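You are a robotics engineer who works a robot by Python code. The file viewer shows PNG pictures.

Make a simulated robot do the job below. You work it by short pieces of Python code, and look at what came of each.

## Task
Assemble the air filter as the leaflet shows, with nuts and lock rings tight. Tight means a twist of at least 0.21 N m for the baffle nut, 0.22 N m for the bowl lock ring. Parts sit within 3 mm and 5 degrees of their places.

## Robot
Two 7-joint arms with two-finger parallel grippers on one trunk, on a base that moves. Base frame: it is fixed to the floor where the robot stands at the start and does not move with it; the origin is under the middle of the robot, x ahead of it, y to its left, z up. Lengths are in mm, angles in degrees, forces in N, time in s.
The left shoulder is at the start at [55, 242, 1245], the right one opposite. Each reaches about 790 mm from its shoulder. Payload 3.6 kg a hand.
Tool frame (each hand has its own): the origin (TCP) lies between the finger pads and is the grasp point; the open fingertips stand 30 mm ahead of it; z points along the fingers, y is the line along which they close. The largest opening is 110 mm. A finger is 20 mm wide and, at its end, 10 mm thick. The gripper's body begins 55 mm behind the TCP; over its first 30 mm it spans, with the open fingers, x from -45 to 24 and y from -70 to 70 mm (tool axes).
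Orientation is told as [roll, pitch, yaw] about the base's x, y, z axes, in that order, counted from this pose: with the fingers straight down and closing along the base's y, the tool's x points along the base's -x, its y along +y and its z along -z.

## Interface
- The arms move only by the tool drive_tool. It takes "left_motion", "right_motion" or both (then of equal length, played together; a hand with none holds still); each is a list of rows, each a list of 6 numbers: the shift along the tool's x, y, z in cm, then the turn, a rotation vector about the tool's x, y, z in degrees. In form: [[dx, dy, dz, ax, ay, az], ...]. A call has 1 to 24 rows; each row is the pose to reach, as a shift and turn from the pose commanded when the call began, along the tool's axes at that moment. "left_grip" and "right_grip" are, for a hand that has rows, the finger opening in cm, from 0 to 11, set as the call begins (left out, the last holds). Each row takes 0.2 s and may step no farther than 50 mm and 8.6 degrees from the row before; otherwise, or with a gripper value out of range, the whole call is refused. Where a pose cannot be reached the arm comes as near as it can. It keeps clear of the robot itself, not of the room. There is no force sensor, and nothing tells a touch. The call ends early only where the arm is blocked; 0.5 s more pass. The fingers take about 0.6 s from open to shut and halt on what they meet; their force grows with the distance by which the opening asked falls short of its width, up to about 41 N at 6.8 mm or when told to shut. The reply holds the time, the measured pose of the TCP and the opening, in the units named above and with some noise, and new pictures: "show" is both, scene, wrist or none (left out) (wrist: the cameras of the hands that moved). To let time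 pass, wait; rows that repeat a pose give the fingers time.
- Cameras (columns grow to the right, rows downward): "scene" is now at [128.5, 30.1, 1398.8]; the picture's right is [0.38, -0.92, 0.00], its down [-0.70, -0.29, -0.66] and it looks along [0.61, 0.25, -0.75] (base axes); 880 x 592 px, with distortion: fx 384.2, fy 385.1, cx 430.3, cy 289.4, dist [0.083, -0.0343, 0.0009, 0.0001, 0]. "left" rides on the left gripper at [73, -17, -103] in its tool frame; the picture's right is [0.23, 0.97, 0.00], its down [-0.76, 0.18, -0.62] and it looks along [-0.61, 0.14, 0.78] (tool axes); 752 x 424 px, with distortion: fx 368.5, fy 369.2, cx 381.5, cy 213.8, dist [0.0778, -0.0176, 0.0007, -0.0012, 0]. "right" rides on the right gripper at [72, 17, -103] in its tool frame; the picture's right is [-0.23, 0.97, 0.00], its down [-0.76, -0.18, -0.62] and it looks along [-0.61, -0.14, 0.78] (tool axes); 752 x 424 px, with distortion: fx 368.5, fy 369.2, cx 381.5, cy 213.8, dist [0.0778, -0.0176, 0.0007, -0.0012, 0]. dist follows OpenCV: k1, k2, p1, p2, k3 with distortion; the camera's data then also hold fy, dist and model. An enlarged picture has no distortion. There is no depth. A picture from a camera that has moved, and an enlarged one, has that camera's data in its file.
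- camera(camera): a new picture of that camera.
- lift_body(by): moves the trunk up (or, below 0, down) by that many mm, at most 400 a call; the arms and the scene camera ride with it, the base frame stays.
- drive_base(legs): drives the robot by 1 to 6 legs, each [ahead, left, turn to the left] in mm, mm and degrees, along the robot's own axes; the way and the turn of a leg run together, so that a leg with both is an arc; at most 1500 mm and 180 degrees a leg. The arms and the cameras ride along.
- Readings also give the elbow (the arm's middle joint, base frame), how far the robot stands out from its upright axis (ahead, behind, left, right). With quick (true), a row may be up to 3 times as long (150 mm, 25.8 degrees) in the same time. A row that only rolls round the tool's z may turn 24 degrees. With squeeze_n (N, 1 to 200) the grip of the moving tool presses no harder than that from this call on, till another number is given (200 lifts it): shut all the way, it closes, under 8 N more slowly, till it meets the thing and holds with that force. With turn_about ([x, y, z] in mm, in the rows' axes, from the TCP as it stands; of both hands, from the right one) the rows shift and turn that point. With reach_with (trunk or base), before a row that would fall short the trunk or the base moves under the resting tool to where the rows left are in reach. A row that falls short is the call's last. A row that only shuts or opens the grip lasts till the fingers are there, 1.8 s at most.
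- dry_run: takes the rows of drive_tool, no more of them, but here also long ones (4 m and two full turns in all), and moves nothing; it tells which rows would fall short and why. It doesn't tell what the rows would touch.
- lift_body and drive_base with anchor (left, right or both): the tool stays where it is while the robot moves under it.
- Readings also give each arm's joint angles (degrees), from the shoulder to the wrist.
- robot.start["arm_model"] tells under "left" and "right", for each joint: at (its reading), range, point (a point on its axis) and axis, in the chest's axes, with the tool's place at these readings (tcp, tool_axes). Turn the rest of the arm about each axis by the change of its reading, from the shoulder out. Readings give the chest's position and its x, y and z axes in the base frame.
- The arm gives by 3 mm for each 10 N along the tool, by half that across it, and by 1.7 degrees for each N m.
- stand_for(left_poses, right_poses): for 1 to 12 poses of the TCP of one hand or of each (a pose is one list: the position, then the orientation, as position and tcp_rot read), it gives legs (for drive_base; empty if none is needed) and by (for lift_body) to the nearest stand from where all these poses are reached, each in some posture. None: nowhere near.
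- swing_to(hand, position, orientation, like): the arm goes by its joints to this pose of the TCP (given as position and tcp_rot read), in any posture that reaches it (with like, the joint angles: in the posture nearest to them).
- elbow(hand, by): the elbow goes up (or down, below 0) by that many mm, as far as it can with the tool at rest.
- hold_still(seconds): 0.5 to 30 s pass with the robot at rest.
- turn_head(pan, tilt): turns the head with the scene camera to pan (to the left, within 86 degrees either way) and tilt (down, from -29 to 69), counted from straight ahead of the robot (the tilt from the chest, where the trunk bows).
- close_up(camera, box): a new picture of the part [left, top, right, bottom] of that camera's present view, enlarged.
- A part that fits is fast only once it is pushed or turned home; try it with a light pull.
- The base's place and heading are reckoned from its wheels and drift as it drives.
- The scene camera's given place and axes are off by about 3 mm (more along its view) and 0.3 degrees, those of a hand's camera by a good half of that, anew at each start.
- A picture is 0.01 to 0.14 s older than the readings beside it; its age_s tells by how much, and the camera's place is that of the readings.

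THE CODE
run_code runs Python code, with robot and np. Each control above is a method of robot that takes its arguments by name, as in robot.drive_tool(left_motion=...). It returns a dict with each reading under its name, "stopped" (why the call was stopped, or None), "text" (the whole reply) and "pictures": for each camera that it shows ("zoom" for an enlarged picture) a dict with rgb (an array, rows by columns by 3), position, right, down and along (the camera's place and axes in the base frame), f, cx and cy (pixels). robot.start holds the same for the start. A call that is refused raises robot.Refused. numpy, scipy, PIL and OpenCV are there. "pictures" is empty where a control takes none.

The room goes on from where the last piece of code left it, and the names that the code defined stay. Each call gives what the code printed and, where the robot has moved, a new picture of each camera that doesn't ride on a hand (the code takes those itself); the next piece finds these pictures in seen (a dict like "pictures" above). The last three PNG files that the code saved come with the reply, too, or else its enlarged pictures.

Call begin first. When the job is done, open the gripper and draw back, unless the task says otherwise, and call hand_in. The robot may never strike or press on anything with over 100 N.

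Request:
begin()

```text
The code runs in /workdir/runs/start0.
time_s: 0.0
left_position: [346.5, 473.5, 1180.5]
left_tcp_rot: [0.0, 0.0, 0.2]
left_gripper_width: 110.1
left_joint angles: [57.1, 86.2, -25.4, 110.1, 162.8, -154.6, 89.9]
left_elbow: [97.2, 552.6, 1245.0]
right_position: [348.9, 16.5, 1211.4]
right_tcp_rot: [-0.1, -0.1, 0.0]
right_gripper_width: 110.1
right_joint angles: [131.4, 10.6, -97.9, 102.9, 154.6, -99.0, 117.8]
right_elbow: [311.5, -272.8, 1422.0]
trunk travel left (down, up): [-360.0, 403.0]
robot x, y, heading: [2.5, 0.8, -0.2]
stands out: [406.0, 270.0, 616.0, 324.0]
chest position: [35.9, 0.7, 1248.3]
chest axes: [[0.9951, 0.0, -0.0992], [0.0, 1.0, -0.0002], [0.0992, 0.0002, 0.9951]]
head pan, tilt: [22.4, 49.0]
at 0 s; pictures: scene
```

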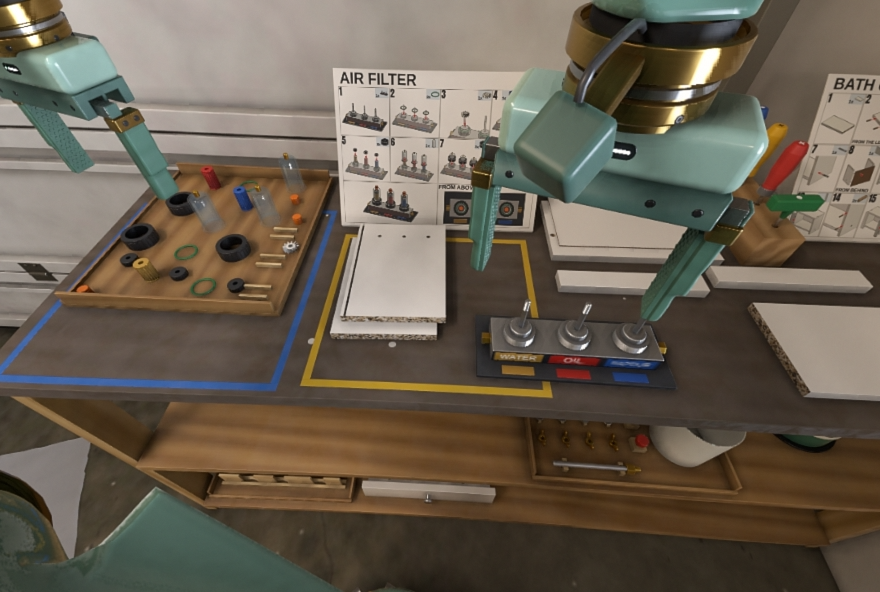

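```python
print(robot.start.keys())
print(robot.start['text'])
import json
print(json.dumps(robot.start['arm_model'],default=str))
r=robot.close_up(camera='scene',box=[325,60,545,235])
print(r['text'])
print({k:v for k,v in r['pictures']['zoom'].items() if k!='rgb'}, r['pictures']['zoom']['rgb'].shape)
r=robot.close_up(camera='scene',box=[50,140,350,330])
r=robot.close_up(camera='scene',box=[460,280,700,410])
```

```text
dict_keys(['stopped', 'text', 'time_s', 'left_position', 'left_tcp_rot', 'left_gripper_width', 'left_joint angles', 'left_elbow', 'right_position', 'right_tcp_rot', 'right_gripper_width', 'right_joint angles', 'right_elbow', 'trunk travel left (down, up)', 'robot x, y, heading', 'stands out', 'chest position', 'chest axes', 'head pan, tilt', 'pictures', 'arm_model'])
time_s: 0.0
left_position: [346.5, 473.5, 1180.5]
left_tcp_rot: [0.0, 0.0, 0.2]
left_gripper_width: 110.1
left_joint angles: [57.1, 86.2, -25.4, 110.1, 162.8, -154.6, 89.9]
left_elbow: [97.2, 552.6, 1245.0]
right_position: [348.9, 16.5, 1211.4]
right_tcp_rot: [-0.1, -0.1, 0.0]
right_gripper_width: 110.1
right_joint angles: [131.4, 10.6, -97.9, 102.9, 154.6, -99.0, 117.8]
right_elbow: [311.5, -272.8, 1422.0]
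trunk travel left (down, up): [-360.0, 403.0]
robot x, y, heading: [2.5, 0.8, -0.2]
stands out: [406.0, 270.0, 616.0, 324.0]
chest position: [35.9, 0.7, 1248.3]
chest axes: [[0.9951, 0.0, -0.0992], [0.0, 1.0, -0.0002], [0.0992, 0.0002, 0.9951]]
head pan, tilt: [22.4, 49.0]
{"left": {"at": [57.14, 86.18, -25.4, 110.07, 162.84, -154.62, 89.91], "range": [[-66.0, 170.0], [-23.0, 147.0], [-147.0, 147.0], [2.0, 144.0], [-164.0, 164.0], [-164.0, 164.0], [-172.0, 172.0]], "point": [[19.5, 173.4, 0.3], [19.5, 241.4, 0.3], [24.7, 334.8, -3.1], [61.7, 551.9, 4.4], [143.5, 544.9, 55.5], [296.0, 472.6, 154.8], [301.5, 472.6, 100.0]], "axis": [[0.0, -1.0, -0.0002], [0.5423, -0.0002, 0.8402], [-0.0559, -0.9978, 0.0359], [0.5246, -0.0599, -0.8493], [-0.7788, 0.3693, -0.5071], [-0.9114, -0.0027, 0.4114], [-0.0996, -0.0007, 0.995]], "slides": [false, false, false, false, false, false, false], "tcp": [314.9, 472.7, -34.3], "tool_axes": [[-0.995, -0.0012, -0.0996], [-0.0012, 1.0, 0.0006], [0.0996, 0.0007, -0.995]]}, "right": {"at": [131.42, 10.6, -97.87, 102.93, 154.57, -98.96, 117.81], "range": [[-66.0, 170.0], [-23.0, 147.0], [-147.0, 147.0], [2.0, 144.0], [-164.0, 164.0], [-164.0, 164.0], [-172.0, 172.0]], "point": [[19.5, -174.0, 0.2], [19.5, -242.0, 0.2], [88.4, -259.2, 61.1], [256.0, -271.0, 203.7], [283.6, -178.7, 210.5], [294.7, 15.3, 185.5], [300.2, 15.3, 130.8]], "axis": [[0.0, -1.0, -0.0002], [0.6619, 0.0002, -0.7496], [0.7368, -0.1841, 0.6505], [-0.6368, 0.1344, 0.7592], [0.0566, 0.9902, -0.1278], [0.8122, 0.4045, -0.4204], [0.1006, 0.0006, -0.9949]], "slides": [false, false, false, false, false, false, false], "tcp": [313.8, 15.4, -3.6], "tool_axes": [[-0.9949, -0.0002, -0.1006], [-0.0003, 1.0, 0.0005], [0.1006, 0.0006, -0.9949]]}}
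3.45 times; it has an f, cx and cy of its own
{'position': array([ 128.5,   30.1, 1398.8]), 'right': array([ 3.815e-01, -9.244e-01,  1.000e-04]), 'down': array([-0.6974, -0.2878, -0.6564]), 'along': array([ 0.6068,  0.2503, -0.7544]), 'f': 1326.3, 'cx': 424.0, 'cy': 772.5, 'age_s': 0.026} (587, 880, 3)
at 0 s; pictures: 002_zoom.png, 003_zoom.png, 004_zoom.png
```

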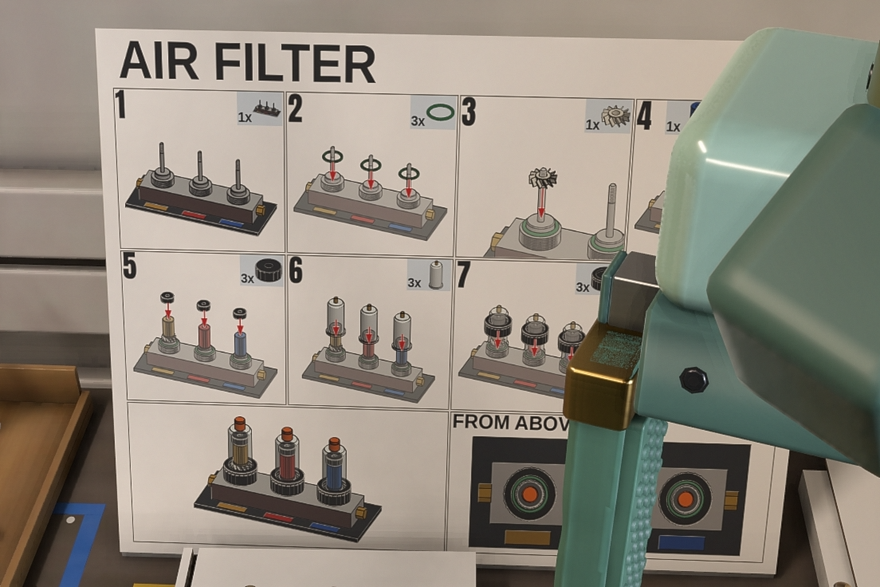

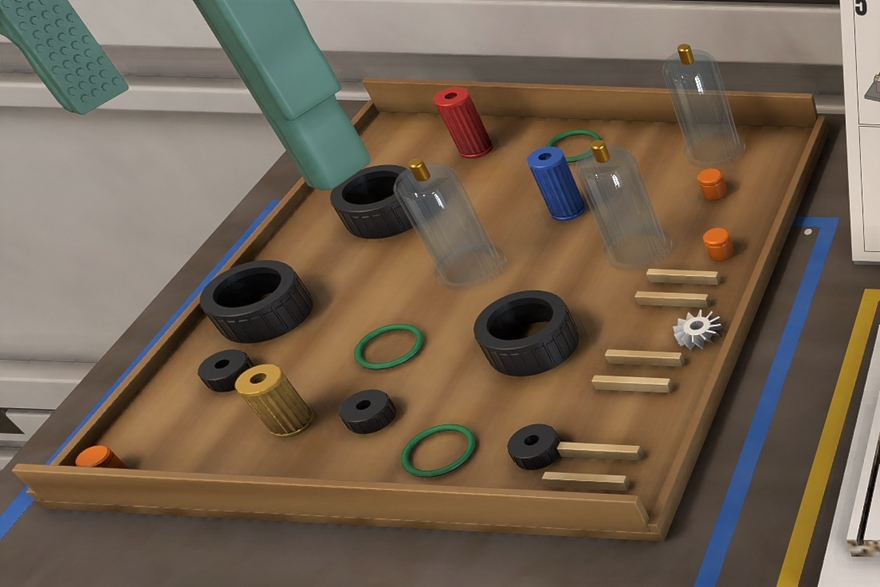

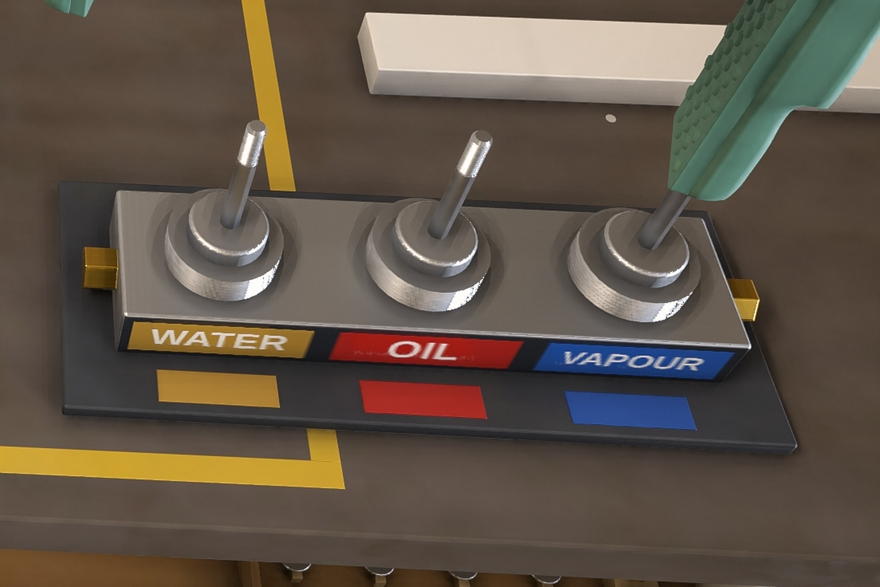

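```python
import numpy as np, cv2
from scipy.spatial.transform import Rotation as Rot
from PIL import Image
np.set_printoptions(precision=2,suppress=True,linewidth=160)
R0=np.diag([-1.,1,-1])
def rpy2R(r): return Rot.from_euler('xyz',r,degrees=True).as_matrix()@R0
def R2rpy(R): return Rot.from_matrix(R@R0.T).as_euler('xyz',degrees=True)
S=dict(robot.start)
CMD={h:(np.array(S[h+'_position'],float),rpy2R(S[h+'_tcp_rot'])) for h in ('left','right')}
def upd(r):
    for k,v in r.items():
        if k not in('pictures',): S[k]=v
    return r
def pose(h): return np.array(S[h+'_position'],float),rpy2R(S[h+'_tcp_rot'])
def sync(h=None):
    for hh in ([h] if h else ['left','right']): CMD[hh]=pose(hh)
def rel(h,p,R):
    p0,Ra=CMD[h]
    return list(Ra.T@(np.array(p)-p0)/10)+list(np.degrees(Rot.from_matrix(Ra.T@R).as_rotvec()))
def path(pa,Ra,pb,Rb,step=40,ang=7.5,nmin=1):
    rv=Rot.from_matrix(Ra.T@Rb).as_rotvec()
    n=int(max(nmin,np.ceil(np.linalg.norm(pb-pa)/step),np.ceil(np.degrees(np.linalg.norm(rv))/ang)))
    return [(pa+(pb-pa)*k/n,Ra@Rot.from_rotvec(rv*k/n).as_matrix()) for k in range(1,n+1)]
def st(h):
    print(h,np.array(S[h+'_position']),np.array(S[h+'_tcp_rot']),'w',S[h+'_gripper_width'],'q',np.array(S[h+'_joint angles']),'t',S['time_s'])
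def run(h,poses,grip=None,show=None,quiet=False,**kw):
    r=None
    for i in range(0,len(poses),24):
        ch=poses[i:i+24]
        a={h+'_motion':[[float(x) for x in rel(h,p,R)] for p,R in ch]}
        if grip is not None and i==0: a[h+'_grip']=grip/10
        if show and i+24>=len(poses): a['show']=show
        a.update(kw)
        r=upd(robot.drive_tool(**a))
        if r['stopped']:
            print('STOPPED',r['stopped']); print(r['text']); sync(h); return r
        CMD[h]=(np.array(ch[-1][0],float),ch[-1][1])
    if not quiet: st(h)
    return r
def go(h,p=None,rpy=None,R=None,step=40,ang=7.5,hold=0,**kw):
    pa,Ra=CMD[h]
    pb=pa if p is None else np.array(p,float)
    Rb=R if R is not None else (Ra if rpy is None else rpy2R(rpy))
    ps=path(pa,Ra,pb,Rb,step,ang)
    return run(h,ps+[ps[-1]]*hold,**kw)
def save(pic,name):
    Image.fromarray(pic['rgb'] if isinstance(pic,dict) else pic).save(name+'.png')
def cam(c):
    r=robot.camera(camera=c); return r['pictures'][c]
def zoom(c,box):
    return robot.close_up(camera=c,box=[int(b) for b in box])['pictures']['zoom']
r=go('right',[330,-280,1211])
print(r['text'])
z=zoom('scene',[325,60,555,235])
p=cam('scene'); print({k:v for k,v in p.items() if k!='rgb'})
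```

```text
right [ 328.2 -282.3 1209.4] [ 0.3 -0.2  0. ] w 110.1 q [ 140.6   66.8 -107.5  128.1  160.2 -121.6  102.5] t 2.1
time_s: 2.1
left_position: [346.7, 473.3, 1180.5]
left_tcp_rot: [0.0, 0.0, 0.2]
left_gripper_width: 110.1
left_joint angles: [57.2, 86.1, -25.4, 110.0, 162.8, -154.7, 89.9]
left_elbow: [97.2, 552.6, 1245.0]
right_position: [328.2, -282.3, 1209.4]
right_tcp_rot: [0.3, -0.2, 0.0]
right_gripper_width: 110.1
right_joint angles: [140.6, 66.8, -107.5, 128.1, 160.2, -121.6, 102.5]
right_elbow: [166.0, -518.9, 1344.4]
right joints allow a turn about the tool's z of: [90.0, -280.0]
trunk travel left (down, up): [-360.0, 403.0]
robot x, y, heading: [2.5, 0.8, -0.2]
stands out: [393.0, 270.0, 615.0, 586.0]
chest position: [35.8, 0.3, 1248.3]
chest axes: [[0.9951, 0.0001, -0.0992], [-0.0001, 1.0, 0.0], [0.0992, 0.0, 0.9951]]
head pan, tilt: [22.4, 49.0]
{'position': array([ 128.4,   29.7, 1398.9]), 'right': array([ 0.38, -0.92, -0.  ]), 'down': array([-0.7 , -0.29, -0.66]), 'along': array([ 0.61,  0.25, -0.75]), 'f': 384.2, 'cx': 430.3, 'cy': 289.4, 'fy': 385.1, 'dist': array([ 0.08, -0.03,  0.  ,  0.  ,  0.  ]), 'model': 'radial', 'age_s': 0.031}
at 2 s; pictures: scene, 006_zoom.png
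```

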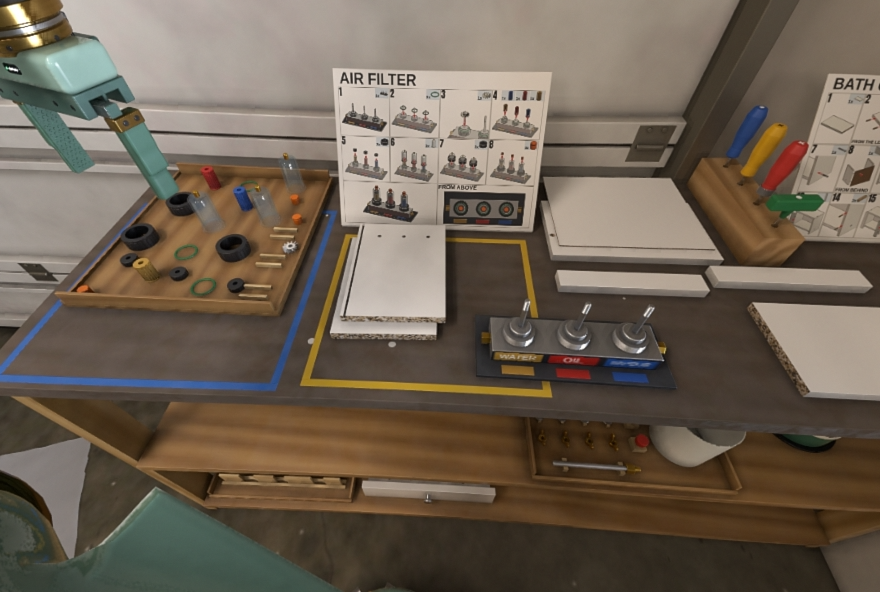

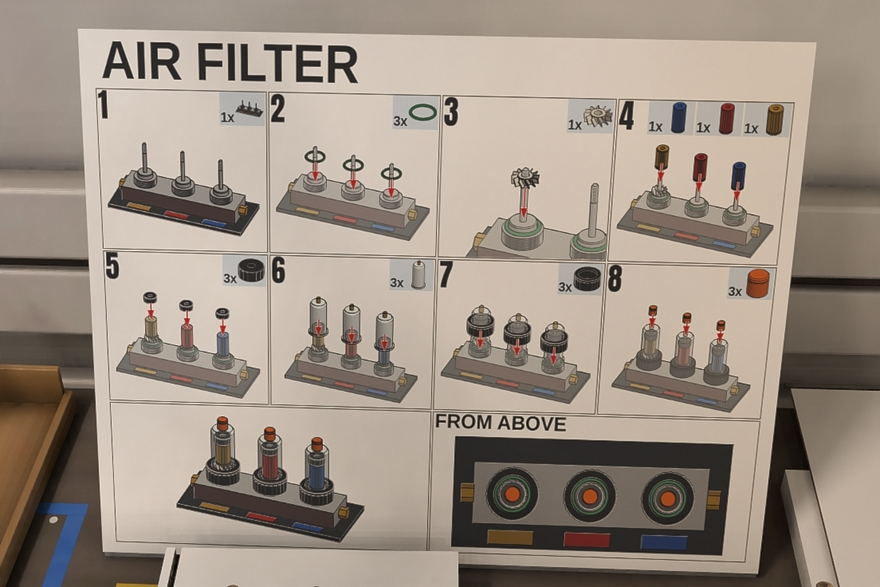

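```python
z=zoom('scene',[335,82,445,182])
z=zoom('scene',[435,84,545,188])
z=zoom('scene',[338,178,535,230])
```

```text
at 2 s; pictures: 009_zoom.png, 010_zoom.png, 011_zoom.png
```

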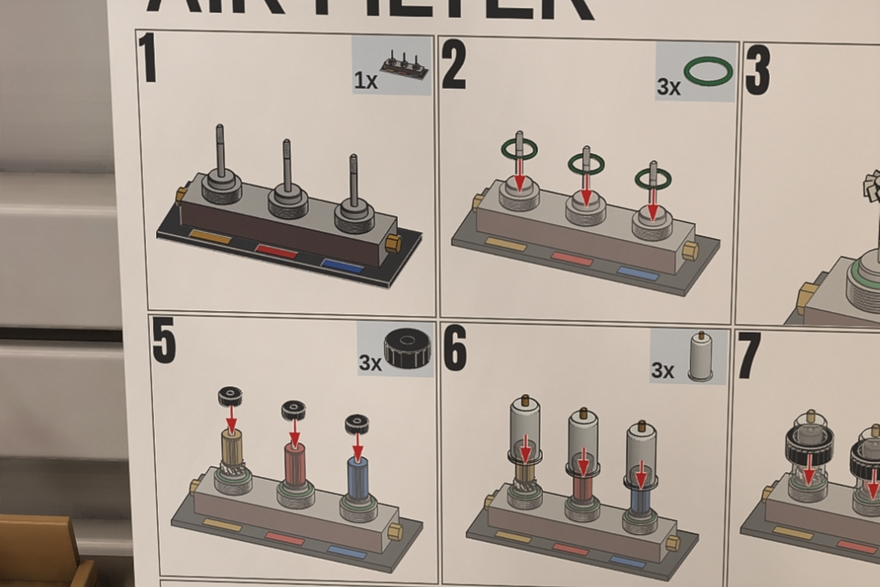

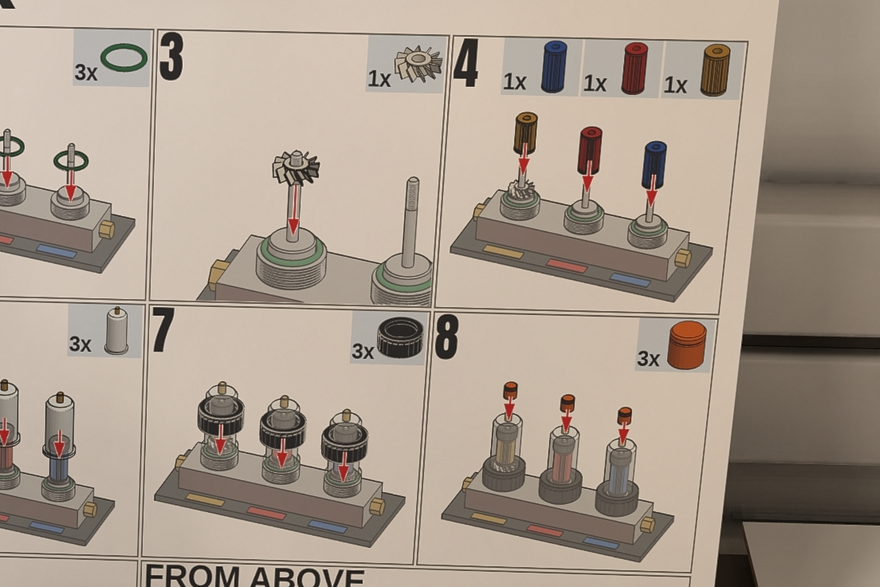

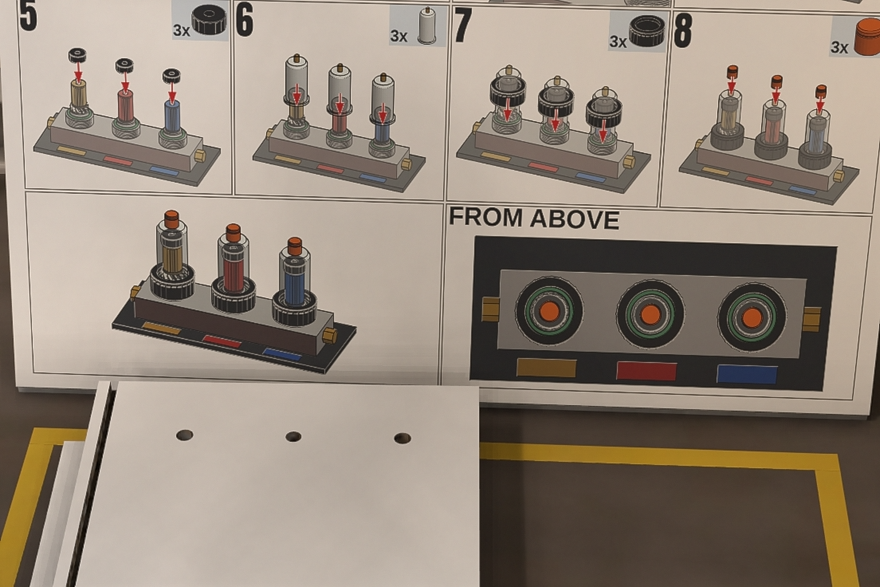

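```python
def Kd(pic):
    K=np.array([[pic['f'],0,pic['cx']],[0,pic.get('fy',pic['f']),pic['cy']],[0,0,1.]])
    d=np.array(pic.get('dist',np.zeros(5)),float)
    return K,d
def Rc(pic):
    M=np.array([pic['right'],pic['down'],pic['along']],float).T
    u,s,vt=np.linalg.svd(M); return u@vt
def ray(pic,uv):
    K,d=Kd(pic)
    n=cv2.undistortPointsIter(np.array(uv,float).reshape(-1,1,2),K,d,None,None,(3,50,1e-9)).reshape(-1,2)
    v=np.c_[n,np.ones(len(n))]@Rc(pic).T
    v/=np.linalg.norm(v,axis=1)[:,None]
    return v if np.ndim(uv)>1 else v[0]
def onz(pic,uv,z):
    v=ray(pic,uv); o=np.array(pic['position'],float)
    t=(z-o[2])/v[...,2]
    return o+v*(t[...,None] if np.ndim(uv)>1 else t)
def proj(pic,P):
    K,d=Kd(pic); P=np.array(P,float)
    q=(P.reshape(-1,3)-pic['position'])@Rc(pic)
    uv=cv2.projectPoints(q,np.zeros(3),np.zeros(3),K,d)[0].reshape(-1,2)
    return uv if P.ndim>1 else uv[0]
def tri(obs):
    A=np.zeros((3,3));b=np.zeros(3)
    for pic,uv in obs:
        v=ray(pic,uv);M=np.eye(3)-np.outer(v,v);A+=M;b+=M@pic['position']
    P=np.linalg.solve(A,b)
    return P,[np.round(proj(pic,P)-uv,1).tolist() for pic,uv in obs]
pl=cam('left');pr=cam('right');ps0=cam('scene')
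save(pl,'l');save(pr,'r')
print({k:v for k,v in pl.items() if k!='rgb'})
for z in (800,850,900):
    print(z,onz(ps0,[[520,335],[575,338],[632,343],[200,250],[305,385],[550,395]],z).round().tolist())
```

```text
{'position': array([ 275. ,  456.6, 1283.7]), 'right': array([-0.23,  0.97,  0.  ]), 'down': array([0.76, 0.18, 0.62]), 'along': array([ 0.61,  0.14, -0.78]), 'f': 368.5, 'cx': 381.5, 'cy': 213.8, 'fy': 369.2, 'dist': array([ 0.08, -0.02,  0.  , -0.  ,  0.  ]), 'model': 'radial', 'age_s': 0.022}
800 [[570.0, 31.0, 800.0], [602.0, -63.0, 800.0], [631.0, -158.0, 800.0], [523.0, 743.0, 800.0], [333.0, 342.0, 800.0], [473.0, -42.0, 800.0]]
850 [[533.0, 31.0, 850.0], [563.0, -55.0, 850.0], [589.0, -142.0, 850.0], [490.0, 684.0, 850.0], [316.0, 316.0, 850.0], [444.0, -36.0, 850.0]]
900 [[496.0, 31.0, 900.0], [523.0, -47.0, 900.0], [547.0, -126.0, 900.0], [457.0, 624.0, 900.0], [299.0, 290.0, 900.0], [415.0, -30.0, 900.0]]
at 2 s; pictures: l.png, r.png
```

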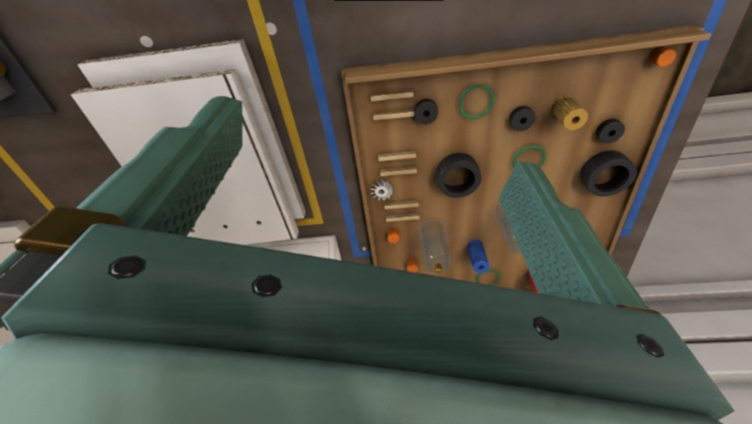

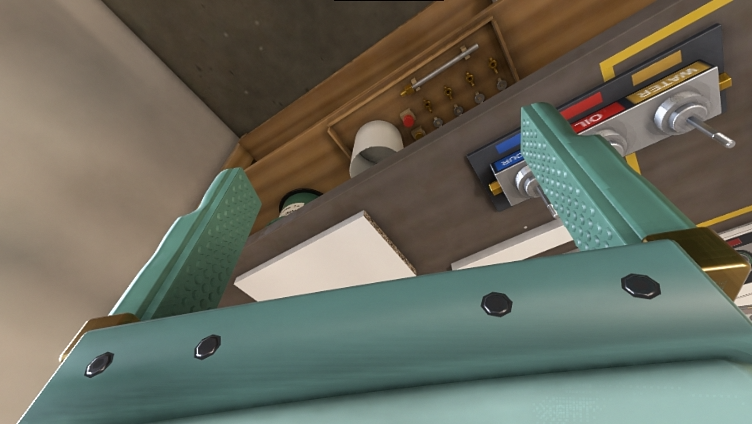

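```python
print(tri([(pl,(146,41)),(ps0,(392,344))]))
print(tri([(pl,(271,29)),(ps0,(311,341))]))
print(tri([(pl,(322,224)),(ps0,(345,236))]))
print('nut',tri([(pl,(426,110)),(ps0,(235,284))]))
print('nut',tri([(pl,(522,118)),(ps0,(178,271))]))
print('nut',tri([(pl,(611,130)),(ps0,(128,258))]))
print('oring',tri([(pl,(476,101)),(ps0,(203,287))]))
print('stud',tri([(pr,(731,143)),(ps0,(528,302))]))
print('tape',tri([(pr,(604,66)),(ps0,(550,395))]))
print('plate',tri([(pr,(721,25)),(ps0,(477,376))]))
print('plate',tri([(pr,(467,155)),(ps0,(676,388))]))
```

```text
(array([443.94, 230.93, 833.99]), [[0.4, -1.6], [0.5, -0.9]])
(array([396.79, 362.6 , 835.02]), [[0.7, -2.1], [0.9, -1.1]])
(array([659.52, 451.57, 834.87]), [[0.6, -2.4], [0.6, -1.6]])
nut (array([438.22, 550.2 , 857.3 ]), [[0.0, -0.0], [0.0, -0.0]])
nut (array([421.5 , 664.12, 861.84]), [[-0.4, 0.5], [-0.3, 0.2]])
nut (array([412.22, 773.86, 863.1 ]), [[-0.2, 0.2], [-0.2, 0.1]])
oring (array([416.77, 607.8 , 847.68]), [[0.5, -0.9], [0.5, -0.4]])
stud (array([515.07,  34.32, 964.29]), [[-1.4, -3.8], [0.5, -2.7]])
tape (array([455.99, -36.18, 840.6 ]), [[-1.5, -4.8], [0.3, -4.0]])
plate (array([439.64,  76.74, 846.08]), [[-1.4, -5.0], [0.4, -3.6]])
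plate (array([ 535.24, -206.54,  849.75]), [[-1.1, -3.0], [0.1, -3.0]])
at 2 s; pictures: none, as the robot has not moved
```

```python
e=onz(ps0,[[0,386],[440,404],[880,428]],837);print(e)
d=e[0]-e[2];th=np.degrees(np.arctan2(-d[0],d[1]));print('yaw',th)
Rt=Rot.from_euler('z',th,degrees=True).as_matrix()
def tuv(P): return np.array(P)@Rt
print('edge',tuv(e))
rough={'red':((212,184),845),'blue':((246,207),845),'yel':((149,275),845),'or1':((203,287),847),'or2':((186,253),847),'or3':((252,186),847),
'bowl1':((213,226),845),'bowl2':((269,221),845),'bowl3':((296,188),845),'ring1':((232,243),868),'ring2':((138,233),868),'ring3':((181,199),868),
'cap1':((84,288),862),'cap2':((297,216),862),'cap3':((295,196),862),'vane':((291,247),853),'nut1':((235,284),860),'nut2':((178,271),860),'nut3':((128,258),860),
's1':((528,302),964),'s2':((588,304),964),'s3':((651,307),964)}
RP={k:onz(ps0,v[0],v[1]) for k,v in rough.items()}
for k,P in RP.items(): print(k,P.round(),tuv(P).round())
for keys in (['red','cap1','bowl3','or3','s1','s3'],['red','cap1','bowl3','or3','s1'],['cap1','s3'],['red','s3']):
    poses=[[*map(float,RP[k][:2]),900.,0,0,float(th)] for k in keys]
    try:
        r=robot.stand_for(left_poses=poses);print(keys,r['text'])
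    except Exception as ex: print(ex)
```

```text
[[ 149.49  750.66  837.  ]
 [ 371.65  114.15  837.  ]
 [ 584.12 -474.18  837.  ]]
yaw 19.537106863150075
edge [[ 391.92  657.44  837.  ]
 [ 388.42  -16.71  837.  ]
 [ 391.92 -642.22  837.  ]]
red [685. 833. 845.] [924. 556. 845.]
blue [644. 700. 845.] [841. 445. 845.]
yel [403. 725. 845.] [622. 548. 845.]
or1 [416. 609. 847.] [596. 434. 847.]
or2 [475. 706. 847.] [683. 506. 847.]
or3 [714. 739. 847.] [920. 458. 847.]
bowl1 [563. 720. 845.] [771. 490. 845.]
bowl2 [623. 622. 845.] [795. 378. 845.]
bowl3 [751. 641. 845.] [923. 353. 845.]
ring1 [518. 620. 868.] [695. 411. 868.]
ring2 [470. 809. 868.] [714. 606. 868.]
ring3 [590. 819. 868.] [830. 575. 868.]
cap1 [328. 781. 862.] [570. 626. 862.]
cap2 [646. 559. 862.] [796. 311. 862.]
cap3 [705. 606. 862.] [867. 335. 862.]
vane [565. 520. 853.] [706. 301. 853.]
nut1 [437. 548. 860.] [595. 370. 860.]
nut2 [423. 666. 860.] [622. 486. 860.]
nut3 [414. 778. 860.] [651. 595. 860.]
s1 [510.  34. 964.] [ 492. -139.  964.]
s2 [539. -46. 964.] [ 493. -223.  964.]
s3 [ 567. -126.  964.] [ 492. -309.  964.]
['red', 'cap1', 'bowl3', 'or3', 's1', 's3'] legs: None
by: None
['red', 'cap1', 'bowl3', 'or3', 's1'] legs: None
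by: None
['cap1', 's3'] legs: [[75.0, 150.0, 0.0], [0.0, 0.0, -30.0]]
by: -200.0
['red', 's3'] legs: None
by: None
at 2 s; pictures: scene
```

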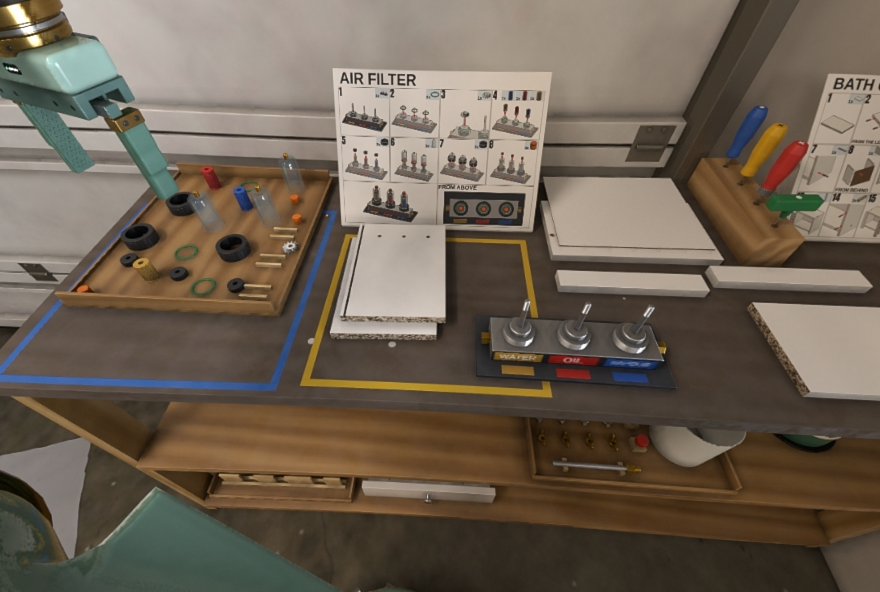

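```python
for keys in (['red'],['bowl3'],['or3'],['red','bowl3','or3'],['bowl1','s2'],['bowl2','s3'],['ring2','s1'],['s1','s3']):
    poses=[[*map(float,RP[k][:2]),880.,0,0,float(th)] for k in keys]
    r=robot.stand_for(left_poses=poses);print(keys,r['text'].replace('\n',' '))
r=upd(robot.turn_head(pan=0,tilt=69)); save(r['pictures']['scene'],'a')
r=upd(robot.turn_head(pan=80,tilt=50)); save(r['pictures']['scene'],'b')
r=upd(robot.turn_head(pan=-70,tilt=50)); save(r['pictures']['scene'],'c')
r=upd(robot.turn_head(pan=22,tilt=49))
```

```text
['red'] legs: [[0.0, 375.0, 0.0], [0.0, 0.0, -15.0]] by: -200.0
['bowl3'] legs: [[75.0, 150.0, 0.0], [0.0, 0.0, -15.0]] by: -200.0
['or3'] legs: [[0.0, 375.0, 0.0], [0.0, 0.0, -15.0]] by: -200.0
['red', 'bowl3', 'or3'] legs: [[300.0, 1125.0, 0.0], [0.0, 0.0, -90.0]] by: -100.0
['bowl1', 's2'] legs: [[75.0, 150.0, 0.0], [0.0, 0.0, -15.0]] by: -200.0
['bowl2', 's3'] legs: [[75.0, 75.0, 0.0], [0.0, 0.0, -15.0]] by: -300.0
['ring2', 's1'] legs: [[75.0, 150.0, 0.0]] by: -200.0
['s1', 's3'] legs: [[75.0, -75.0, 0.0]] by: -200.0
at 10 s; pictures: scene, a.png, b.png, c.png
```

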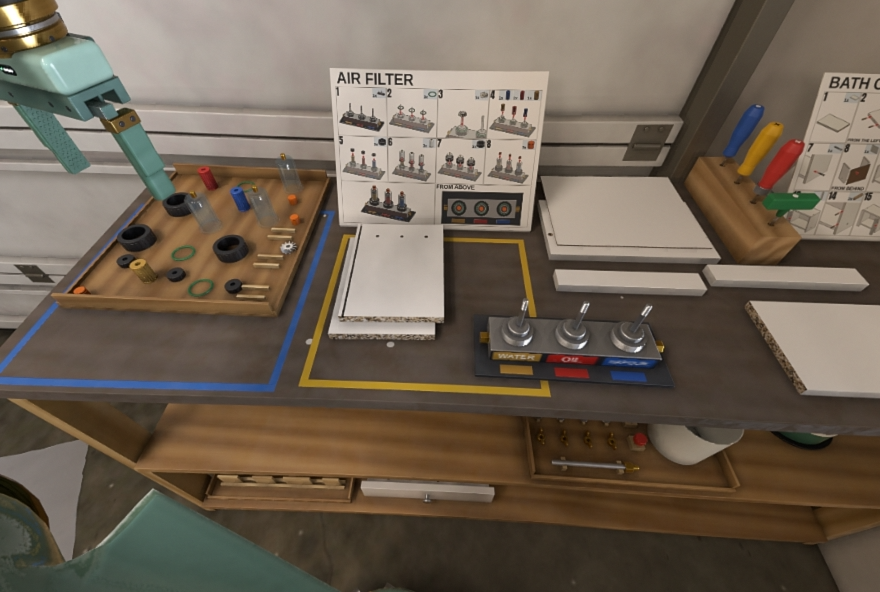

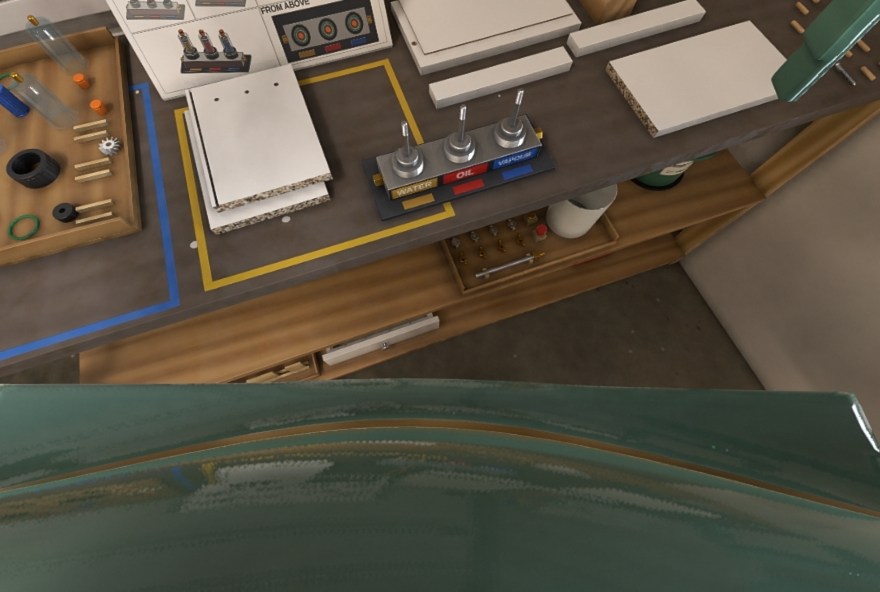

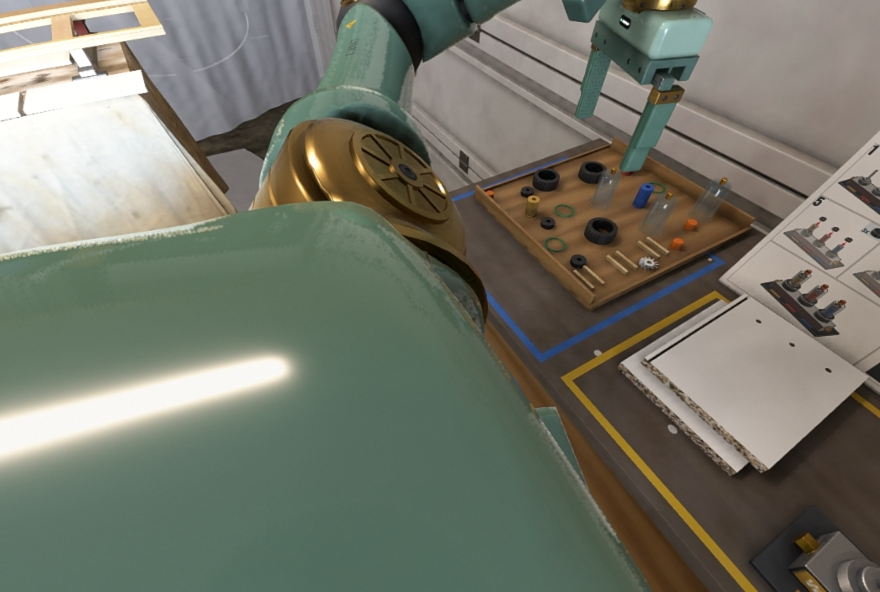

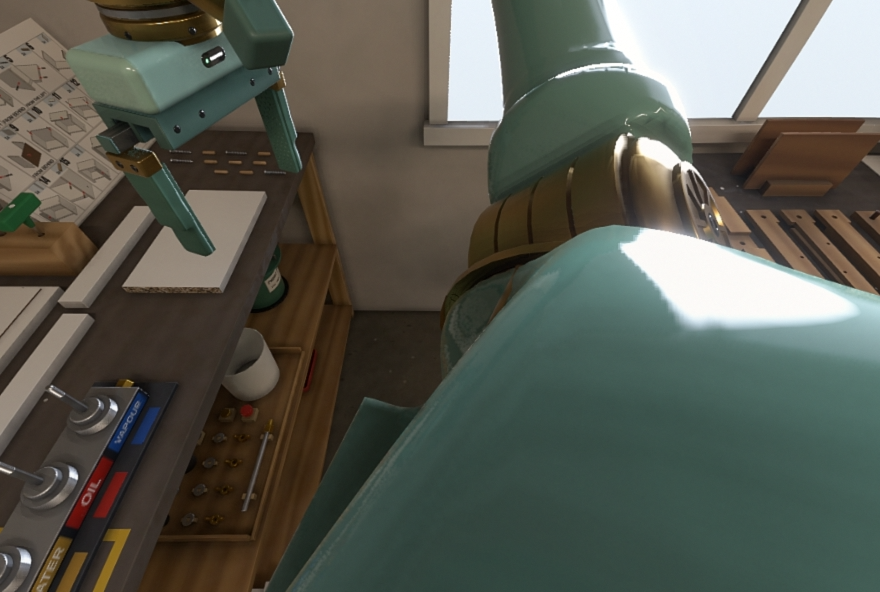

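```python
r=go('left',[346,473,1250])
r=go('right',[300,-280,1280])
for k in range(2):
    r=upd(robot.lift_body(by=-100)); print(r['text']); print()
sync()
```

```text
left [ 347.5  472.5 1222.1] [0.  0.  0.2] w 110.1 q [ 159.4   84.1 -128.6  106.7  163.1 -147.6   83. ] t 13.1
right [ 310.9 -280.8 1248.2] [0. 0. 0.] w 110.1 q [ 168.7   59.7 -134.7  127.4  164.  -110.5   89.8] t 14.5
time_s: 16.3
left_position: [365.1, 472.2, 1102.0]
left_tcp_rot: [0.2, 3.1, 0.1]
left_gripper_width: 110.1
left_joint angles: [168.4, 85.5, -135.5, 108.8, 163.7, -148.6, 84.5]
left_elbow: [117.8, 550.8, 1185.8]
right_position: [338.0, -281.7, 1126.2]
right_tcp_rot: [0.2, 4.5, 0.0]
right_gripper_width: 110.1
right_joint angles: [169.2, 59.6, -135.5, 127.6, 163.5, -109.7, 89.2]
right_elbow: [162.1, -502.3, 1311.9]
trunk travel left (down, up): [-269.0, 494.0]
robot x, y, heading: [2.4, 0.8, -0.2]
stands out: [425.0, 270.0, 614.0, 576.0]
chest position: [63.4, 0.1, 1156.0]
chest axes: [[0.9846, 0.0, -0.1747], [0.0, 1.0, 0.0], [0.1747, 0.0, 0.9846]]
head pan, tilt: [22.1, 49.0]
the left hand was carried 18.0 mm aside
the right hand was carried 27.0 mm aside

time_s: 18.0
left_position: [398.5, 471.2, 967.5]
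left_tcp_rot: [0.2, 9.8, -0.1]
left_gripper_width: 110.1
left_joint angles: [169.0, 85.3, -136.1, 108.7, 163.8, -148.6, 84.5]
left_elbow: [160.5, 550.6, 1083.6]
right_position: [371.2, -281.0, 997.0]
right_tcp_rot: [-0.1, 10.4, -0.1]
right_gripper_width: 110.1
right_joint angles: [169.4, 60.4, -134.3, 128.2, 163.9, -110.9, 90.7]
right_elbow: [219.5, -505.2, 1192.5]
trunk travel left (down, up): [-169.0, 594.0]
robot x, y, heading: [2.4, 0.8, -0.2]
stands out: [481.0, 270.0, 614.0, 577.0]
chest position: [103.4, -0.6, 1056.1]
chest axes: [[0.9579, 0.0, -0.2872], [0.0, 1.0, 0.0], [0.2872, 0.0, 0.9579]]
head pan, tilt: [22.1, 49.0]
the left hand was carried 32.0 mm aside
the right hand was carried 33.0 mm aside
at 18 s; pictures: scene
```

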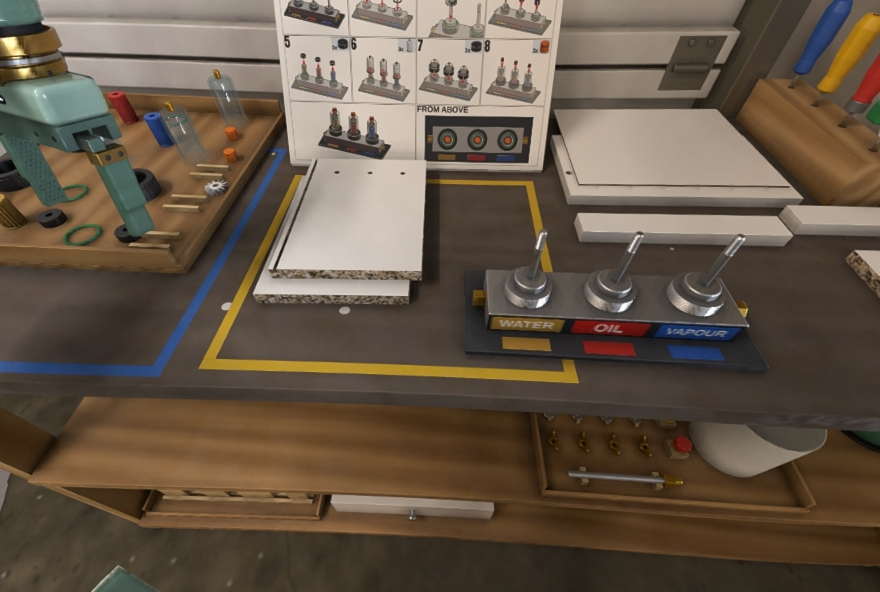

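```python
def run(h,poses,grip=None,show=None,quiet=False,tol=3.0,**kw):
    r=None
    for i in range(0,len(poses),24):
        ch=poses[i:i+24]
        a={h+'_motion':[[float(x) for x in rel(h,p,R)] for p,R in ch]}
        if grip is not None and i==0: a[h+'_grip']=grip/10
        if show and i+24>=len(poses): a['show']=show
        a.update(kw)
        r=upd(robot.drive_tool(**a))
        p,R=pose(h)
        ep=np.linalg.norm(p-ch[-1][0]); er=np.degrees(Rot.from_matrix(R.T@ch[-1][1]).magnitude())
        r['err']=(ep,er)
        if r['stopped'] or 'short' in r['text'] or ep>8 or er>3:
            print('STOPPED/SHORT',r['stopped'],ep,er); print(r['text']); sync(h); raise RuntimeError('stopped')
        CMD[h]=(np.array(ch[-1][0],float),ch[-1][1])
    if not quiet: st(h)
    return r
AM=robot.start['arm_model']
def fkc(h,q):
    m=AM[h];R=np.eye(3);t=np.zeros(3);pts=[];axs=[]
    for i in range(7):
        a=np.array(m['axis'][i]);a=a/np.linalg.norm(a);p=np.array(m['point'][i])
        pts.append(R@p+t);axs.append(R@a)
        Ri=Rot.from_rotvec(a*np.radians(q[i]-m['at'][i])).as_matrix()
        t=R@(p-Ri@p)+t;R=R@Ri
    return R@np.array(m['tcp'])+t,R@np.array(m['tool_axes']).T,np.array(pts),np.array(axs)
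def chest(): return np.array(S['chest position']),np.array(S['chest axes']).T
def fk(h,q,ch=None):
    c,C=ch or chest();p,R,pts,axs=fkc(h,q);return C@p+c,C@R,pts@C.T+c,axs@C.T
for h in ('left','right'):
    p,R,pts,_=fk(h,S[h+'_joint angles']);print(p,R2rpy(R),pts[3],pts[5])
P=np.array(AM['left']['point']);print(np.linalg.norm(P[3]-P[1]),np.linalg.norm(P[5]-P[3]))
ps1=seen['scene']
print('shelf',[tuv(tri(o)[0]).round() for o in ([(ps0,(138,465)),(ps1,(30,478))],[(ps0,(170,403)),(ps1,(85,398))],[(ps0,(205,502)),(ps1,(137,522))],[(ps0,(538,478)),(ps1,(543,493))])])
print('base corner',onz(ps1,(118,567),300),onz(ps1,(118,567),200))
print(tri([(ps0,(528,302)),(ps1,(542,232))]),tri([(ps0,(588,304)),(ps1,(640,235))]),tri([(ps0,(651,307)),(ps1,(741,237))]))
```

```text
[397.96 470.48 967.84] [0.29 9.77 0.05] [ 162.09  550.12 1081.51] [ 430.24  469.58 1155.12]
[ 371.   -282.36  996.39] [-0.05 10.42 -0.06] [ 219.15 -503.58 1194.43] [ 405.4  -282.26 1183.32]
313.38139702286094 289.4911743041573
shelf [array([393., 656., 463.]), array([549., 675., 440.]), array([384., 628., 171.]), array([ 439., -269.,  328.])]
base corner [ 94.23 606.43 300.  ] [ 80.84 670.34 200.  ]
(array([500.87,  35.31, 974.25]), [[-1.1, -0.2], [1.8, 0.3]]) (array([533.86, -44.34, 969.58]), [[-0.1, -0.1], [0.2, 0.1]]) (array([ 561.48, -123.85,  969.79]), [[-0.3, -0.3], [0.6, 0.4]])
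at 18 s; pictures: none, as the robot has not moved
```

```python
r=go('right',[330,-260,1010],[0,50,0],show='wrist'); pb=r['pictures']['right']; save(pb,'a')
```

```text
STOPPED/SHORT None 47.91179395514219 39.50011295820683
time_s: 18.5
left_position: [399.0, 470.5, 966.2]
left_tcp_rot: [0.2, 9.9, -0.1]
left_gripper_width: 110.1
left_joint angles: [169.0, 85.3, -136.1, 108.7, 163.7, -148.5, 84.4]
left_elbow: [160.5, 550.6, 1083.6]
right_position: [370.3, -281.2, 995.1]
right_tcp_rot: [-0.1, 10.5, -0.1]
right_gripper_width: 110.1
right_joint angles: [169.1, 60.3, -134.3, 128.4, 163.6, -110.6, 90.7]
right_elbow: [220.8, -501.6, 1195.3]
right hand out of reach, approached as far as the arm can: row 1 (row 1: joint 1, 5 at its end (1 is at the shoulder); short by 9.0 mm and 6.0 degrees)
right joints allow a turn about the tool's z of: [80.0, -260.0]
trunk travel left (down, up): [-169.0, 594.0]
robot x, y, heading: [2.5, 0.8, -0.2]
stands out: [482.0, 270.0, 614.0, 577.0]
chest position: [104.4, 0.5, 1055.9]
chest axes: [[0.9576, 0.0, -0.2882], [0.0, 1.0, -0.0001], [0.2882, 0.0001, 0.9576]]
head pan, tilt: [22.1, 49.0]
Traceback (most recent call last):
  File "code10", line 2, in <module>
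    r=go('right',[330,-260,1010],[0,50,0],show='wrist'); pb=r['pictures']['right']; save(pb,'a')
  File "code2", line 46, in go
    return run(h,ps+[ps[-1]]*hold,**kw)
  File "code9", line 15, in run
    print('STOPPED/SHORT',r['stopped'],ep,er); print(r['text']); sync(h); raise RuntimeError('stopped')
                                                                          ^^^^^^^^^^^^^^^^^^^^^^^^^^^^^
RuntimeError: stopped
at 19 s; pictures: scene
```

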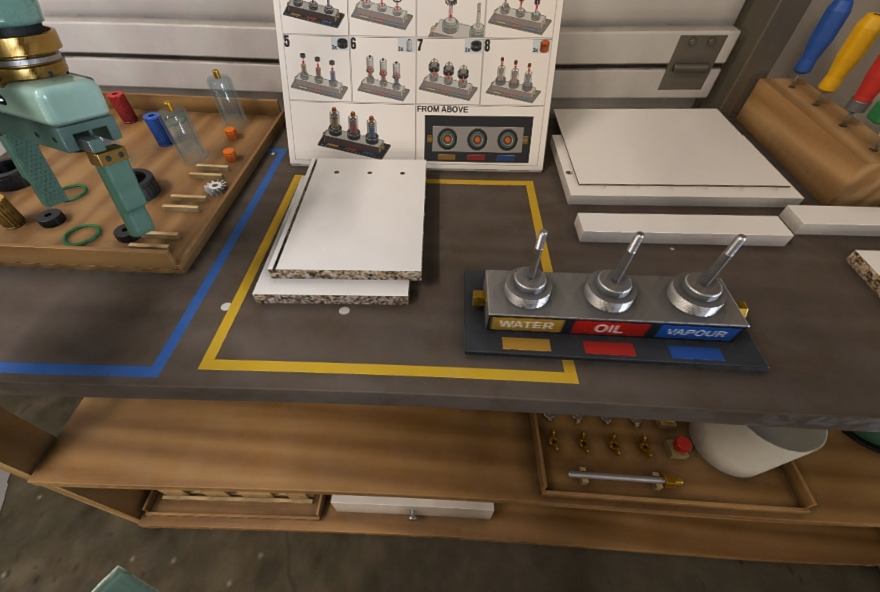

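```python
from scipy.optimize import least_squares
LIM=np.array(AM['left']['range'])
def jac(h,q,ch=None):
    p,R,pts,axs=fk(h,q,ch)
    J=np.zeros((6,7))
    J[:3]=np.cross(axs,p-pts).T; J[3:]=axs.T*200
    return p,R,J,pts
def ik(h,p,R,q0,ch=None,it=80,center=0.3):
    q=np.array(q0,float);mid=LIM.mean(1);rng=(LIM[:,1]-LIM[:,0])/2
    for k in range(it):
        pp,RR,J,pts=jac(h,q,ch)
        e=np.r_[p-pp,Rot.from_matrix(R@RR.T).as_rotvec()*200]
        Jp=J.T@np.linalg.inv(J@J.T+25*np.eye(6))
        dq=np.degrees(Jp@e)
        if k<it-10:
            x=(q-mid)/rng;g=-np.sign(x)*np.abs(x)**5*20*center;g[6]=0
            dq+=(np.eye(7)-Jp@J)@g
        m=np.abs(dq).max()
        if m>15:dq*=15/m
        q=q+dq; q[6]=(q[6]+180)%360-180
        q[:6]=np.clip(q[:6],LIM[:6,0],LIM[:6,1])
    pp,RR,J,pts=jac(h,q,ch)
    e=np.r_[p-pp,Rot.from_matrix(R@RR.T).as_rotvec()*200]
    return q,np.linalg.norm(e),np.minimum(q-LIM[:,0],LIM[:,1]-q)[:6].min(),pts[3]
def ikall(h,p,R,ch=None,n=16):
    rs=np.random.RandomState(0);out=[]
    for i in range(n):
        q,e,m,el=ik(h,np.array(p,float),R,rs.uniform(LIM[:,0],LIM[:,1])*0.8,ch)
        if e<1 and not any(np.abs(q-o[0]).max()<15 for o in out): out.append((q,m,el))
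    return sorted(out,key=lambda o:-o[1])
for z in (900,1000,1100):
    print(z)
    for o in ikall('left',[500,35,z],rpy2R([0,0,0])): print(o[0].round(),round(o[1]),o[2].round())
print()
for o in ikall('left',[440,550,860],rpy2R([0,0,0])): print(o[0].round(),round(o[1]),o[2].round())
```

```text
900
[ 112.   19.  -89.  100. -122.  112. -136.] 42 [ 427.  315. 1077.]
[ 124.   17. -104.  100. -103.   95. -130.] 40 [ 417.  308. 1137.]
[ 112.   19.  -89.  100.  132. -111.  117.] 32 [ 427.  315. 1080.]
1000
[ 134.   17.  -99.   94.  -98.  107. -139.] 36 [ 398.  306. 1187.]
[ 127.   18.  -89.   94.  149. -117.  117.] 15 [ 411.  308. 1155.]
1100
[ 144.   14.  -97.   82.  -96.  121. -153.] 26 [ 373.  289. 1234.]

[  34.   91.  -18.   97. -124.  108.  152.] 40 [ 151.  554. 1055.]
[   5.   89.   13.   97.  125. -112.   43.] 39 [ 151.  554. 1043.]
[  95.   90.  -78.   97. -125.  109.  151.] 39 [ 151.  554. 1051.]
[ -23.   89.   40.   97.  125. -110.   42.] 39 [ 151.  554. 1049.]
[  9. 108. -10.  97. 131. -83.  28.] 33 [ 165.  539. 1140.]
[  3. 119. -15.  97. -81.  70. 159.] 28 [ 185.  519. 1183.]
[124.   1. 107.  97. -82. -84. -68.] 24 [ 423.  274. 1135.]
[111.  -2.  95.  97.  54. 102.  53.] 21 [ 435.  262. 1074.]
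[ 108.   -2.   91.   97.  -56. -108.  -60.] 21 [ 436.  261. 1055.]
[ -6. 134. -23.  97. -53.  54. 151.] 13 [ 228.  475. 1232.]
at 19 s; pictures: none, as the robot has not moved
```

```python
r=upd(robot.lift_body(by=200)); sync(); st('left'); st('right'); print(chest()[0])
for h,p in (('left',[380,400,1150]),('right',[300,-330,1150])):
    for o in ikall(h,p,rpy2R([0,0,0]),n=24): print(h,o[0].round(),round(o[1]),o[2].round())
```

```text
left [ 399.9  472.6 1166.5] [-0.1  9.4 -0.1] w 110.1 q [ 126.7   74.6 -109.7   94.1  155.8 -139.8   73.4] t 21.4
right [ 372.8 -280.6 1192. ] [-0.2 11.1 -0.1] w 110.1 q [ 146.3   53.2 -129.6  113.3  161.6 -110.9   83.9] t 21.4
[  34.9    0.  1253.7]
left [ 116.   79.  -96.  115. -125.  126.  171.] 29 [ 136.  543. 1279.]
left [  -7.  123.    8.  115.  -87.   85. -178.] 24 [ 119.  500. 1417.]
left [ -23.  106.   36.  115.  141. -109.   69.] 23 [ 125.  536. 1333.]
left [-10. 115.  17. 115. 141. -96.  59.] 23 [ 120.  520. 1380.]
right [ -21.  101.   42.  137.  146. -115.   92.] 7 [ 108. -545. 1313.]
right [  -3.  108.   21.  137.  143. -103.   83.] 7 [  96. -535. 1354.]
right [ 113.   82.  -88.  137. -119.  127. -169.] 7 [ 121. -547. 1274.]
right [   5.  121.    7.  137.  -88.   86. -160.] 7 [  84. -507. 1416.]
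right [  98.   82.  -72.  137. -122.  130. -170.] 7 [ 124. -547. 1265.]
at 21 s; pictures: scene
```

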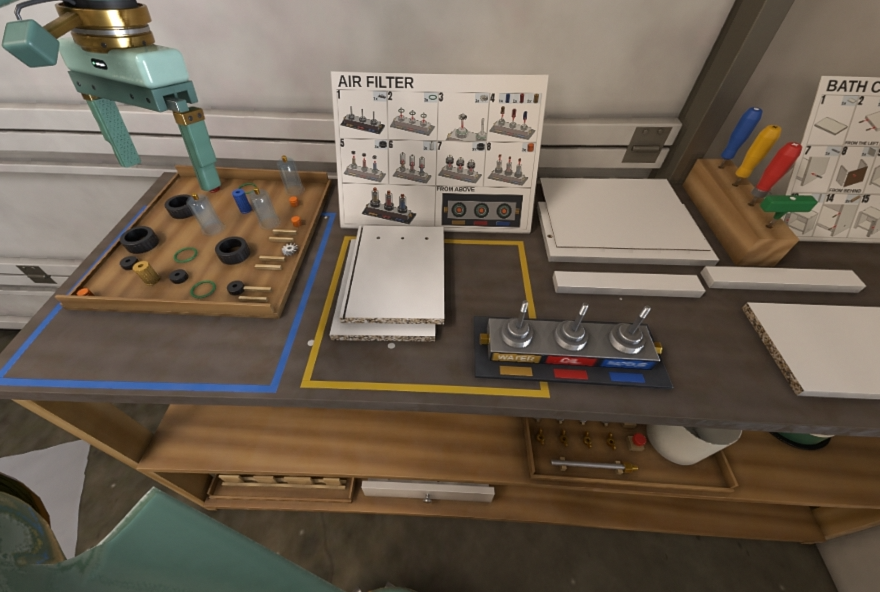

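```python
R=rpy2R([0,0,150])
q,e,m,el=ik('left',np.array([380,380,1150.]),R,[116,79,-96,115,-125,126,-40]);print(q,e,m,el)
r=upd(robot.swing_to(hand='left',position=[380,380,1150],orientation=[0,0,150],like=[float(x) for x in q]));print(r['text']);sync()
r=go('left',[380,330,1120],[0,0,200],show='wrist');pb=r['pictures']['left'];save(pb,'a')
```

```text
[ 115.71   77.47  -95.8   116.8  -123.64  125.16  -33.91] 2.777133958826594e-13 27.201330900849726 [ 145.47  539.7  1282.52]
time_s: 27.7
left_position: [382.0, 379.4, 1149.4]
left_tcp_rot: [0.0, 0.1, 150.2]
left_gripper_width: 110.1
left_joint angles: [110.1, 77.3, -90.9, 116.6, -125.1, 125.6, -34.0]
left_elbow: [145.6, 542.0, 1280.8]
right_position: [372.4, -281.0, 1193.7]
right_tcp_rot: [-0.1, 11.0, -0.2]
right_gripper_width: 110.1
right_joint angles: [145.5, 53.3, -129.5, 113.5, 160.6, -110.2, 83.6]
right_elbow: [195.5, -476.9, 1403.2]
trunk travel left (down, up): [-369.0, 394.0]
robot x, y, heading: [2.5, 0.8, -0.2]
stands out: [478.0, 270.0, 606.0, 555.0]
chest position: [33.5, -0.7, 1258.6]
chest axes: [[0.9959, 0.0, -0.0909], [0.0, 1.0, -0.0001], [0.0909, 0.0001, 0.9959]]
head pan, tilt: [22.1, 49.0]
left [ 378.8  330.2 1119.5] [  -0.2    0.1 -160.2] w 110.1 q [  99.3   72.3  -84.1  122.3 -125.4  121.2   28.6] t 29.6
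at 30 s; pictures: scene, a.png
```

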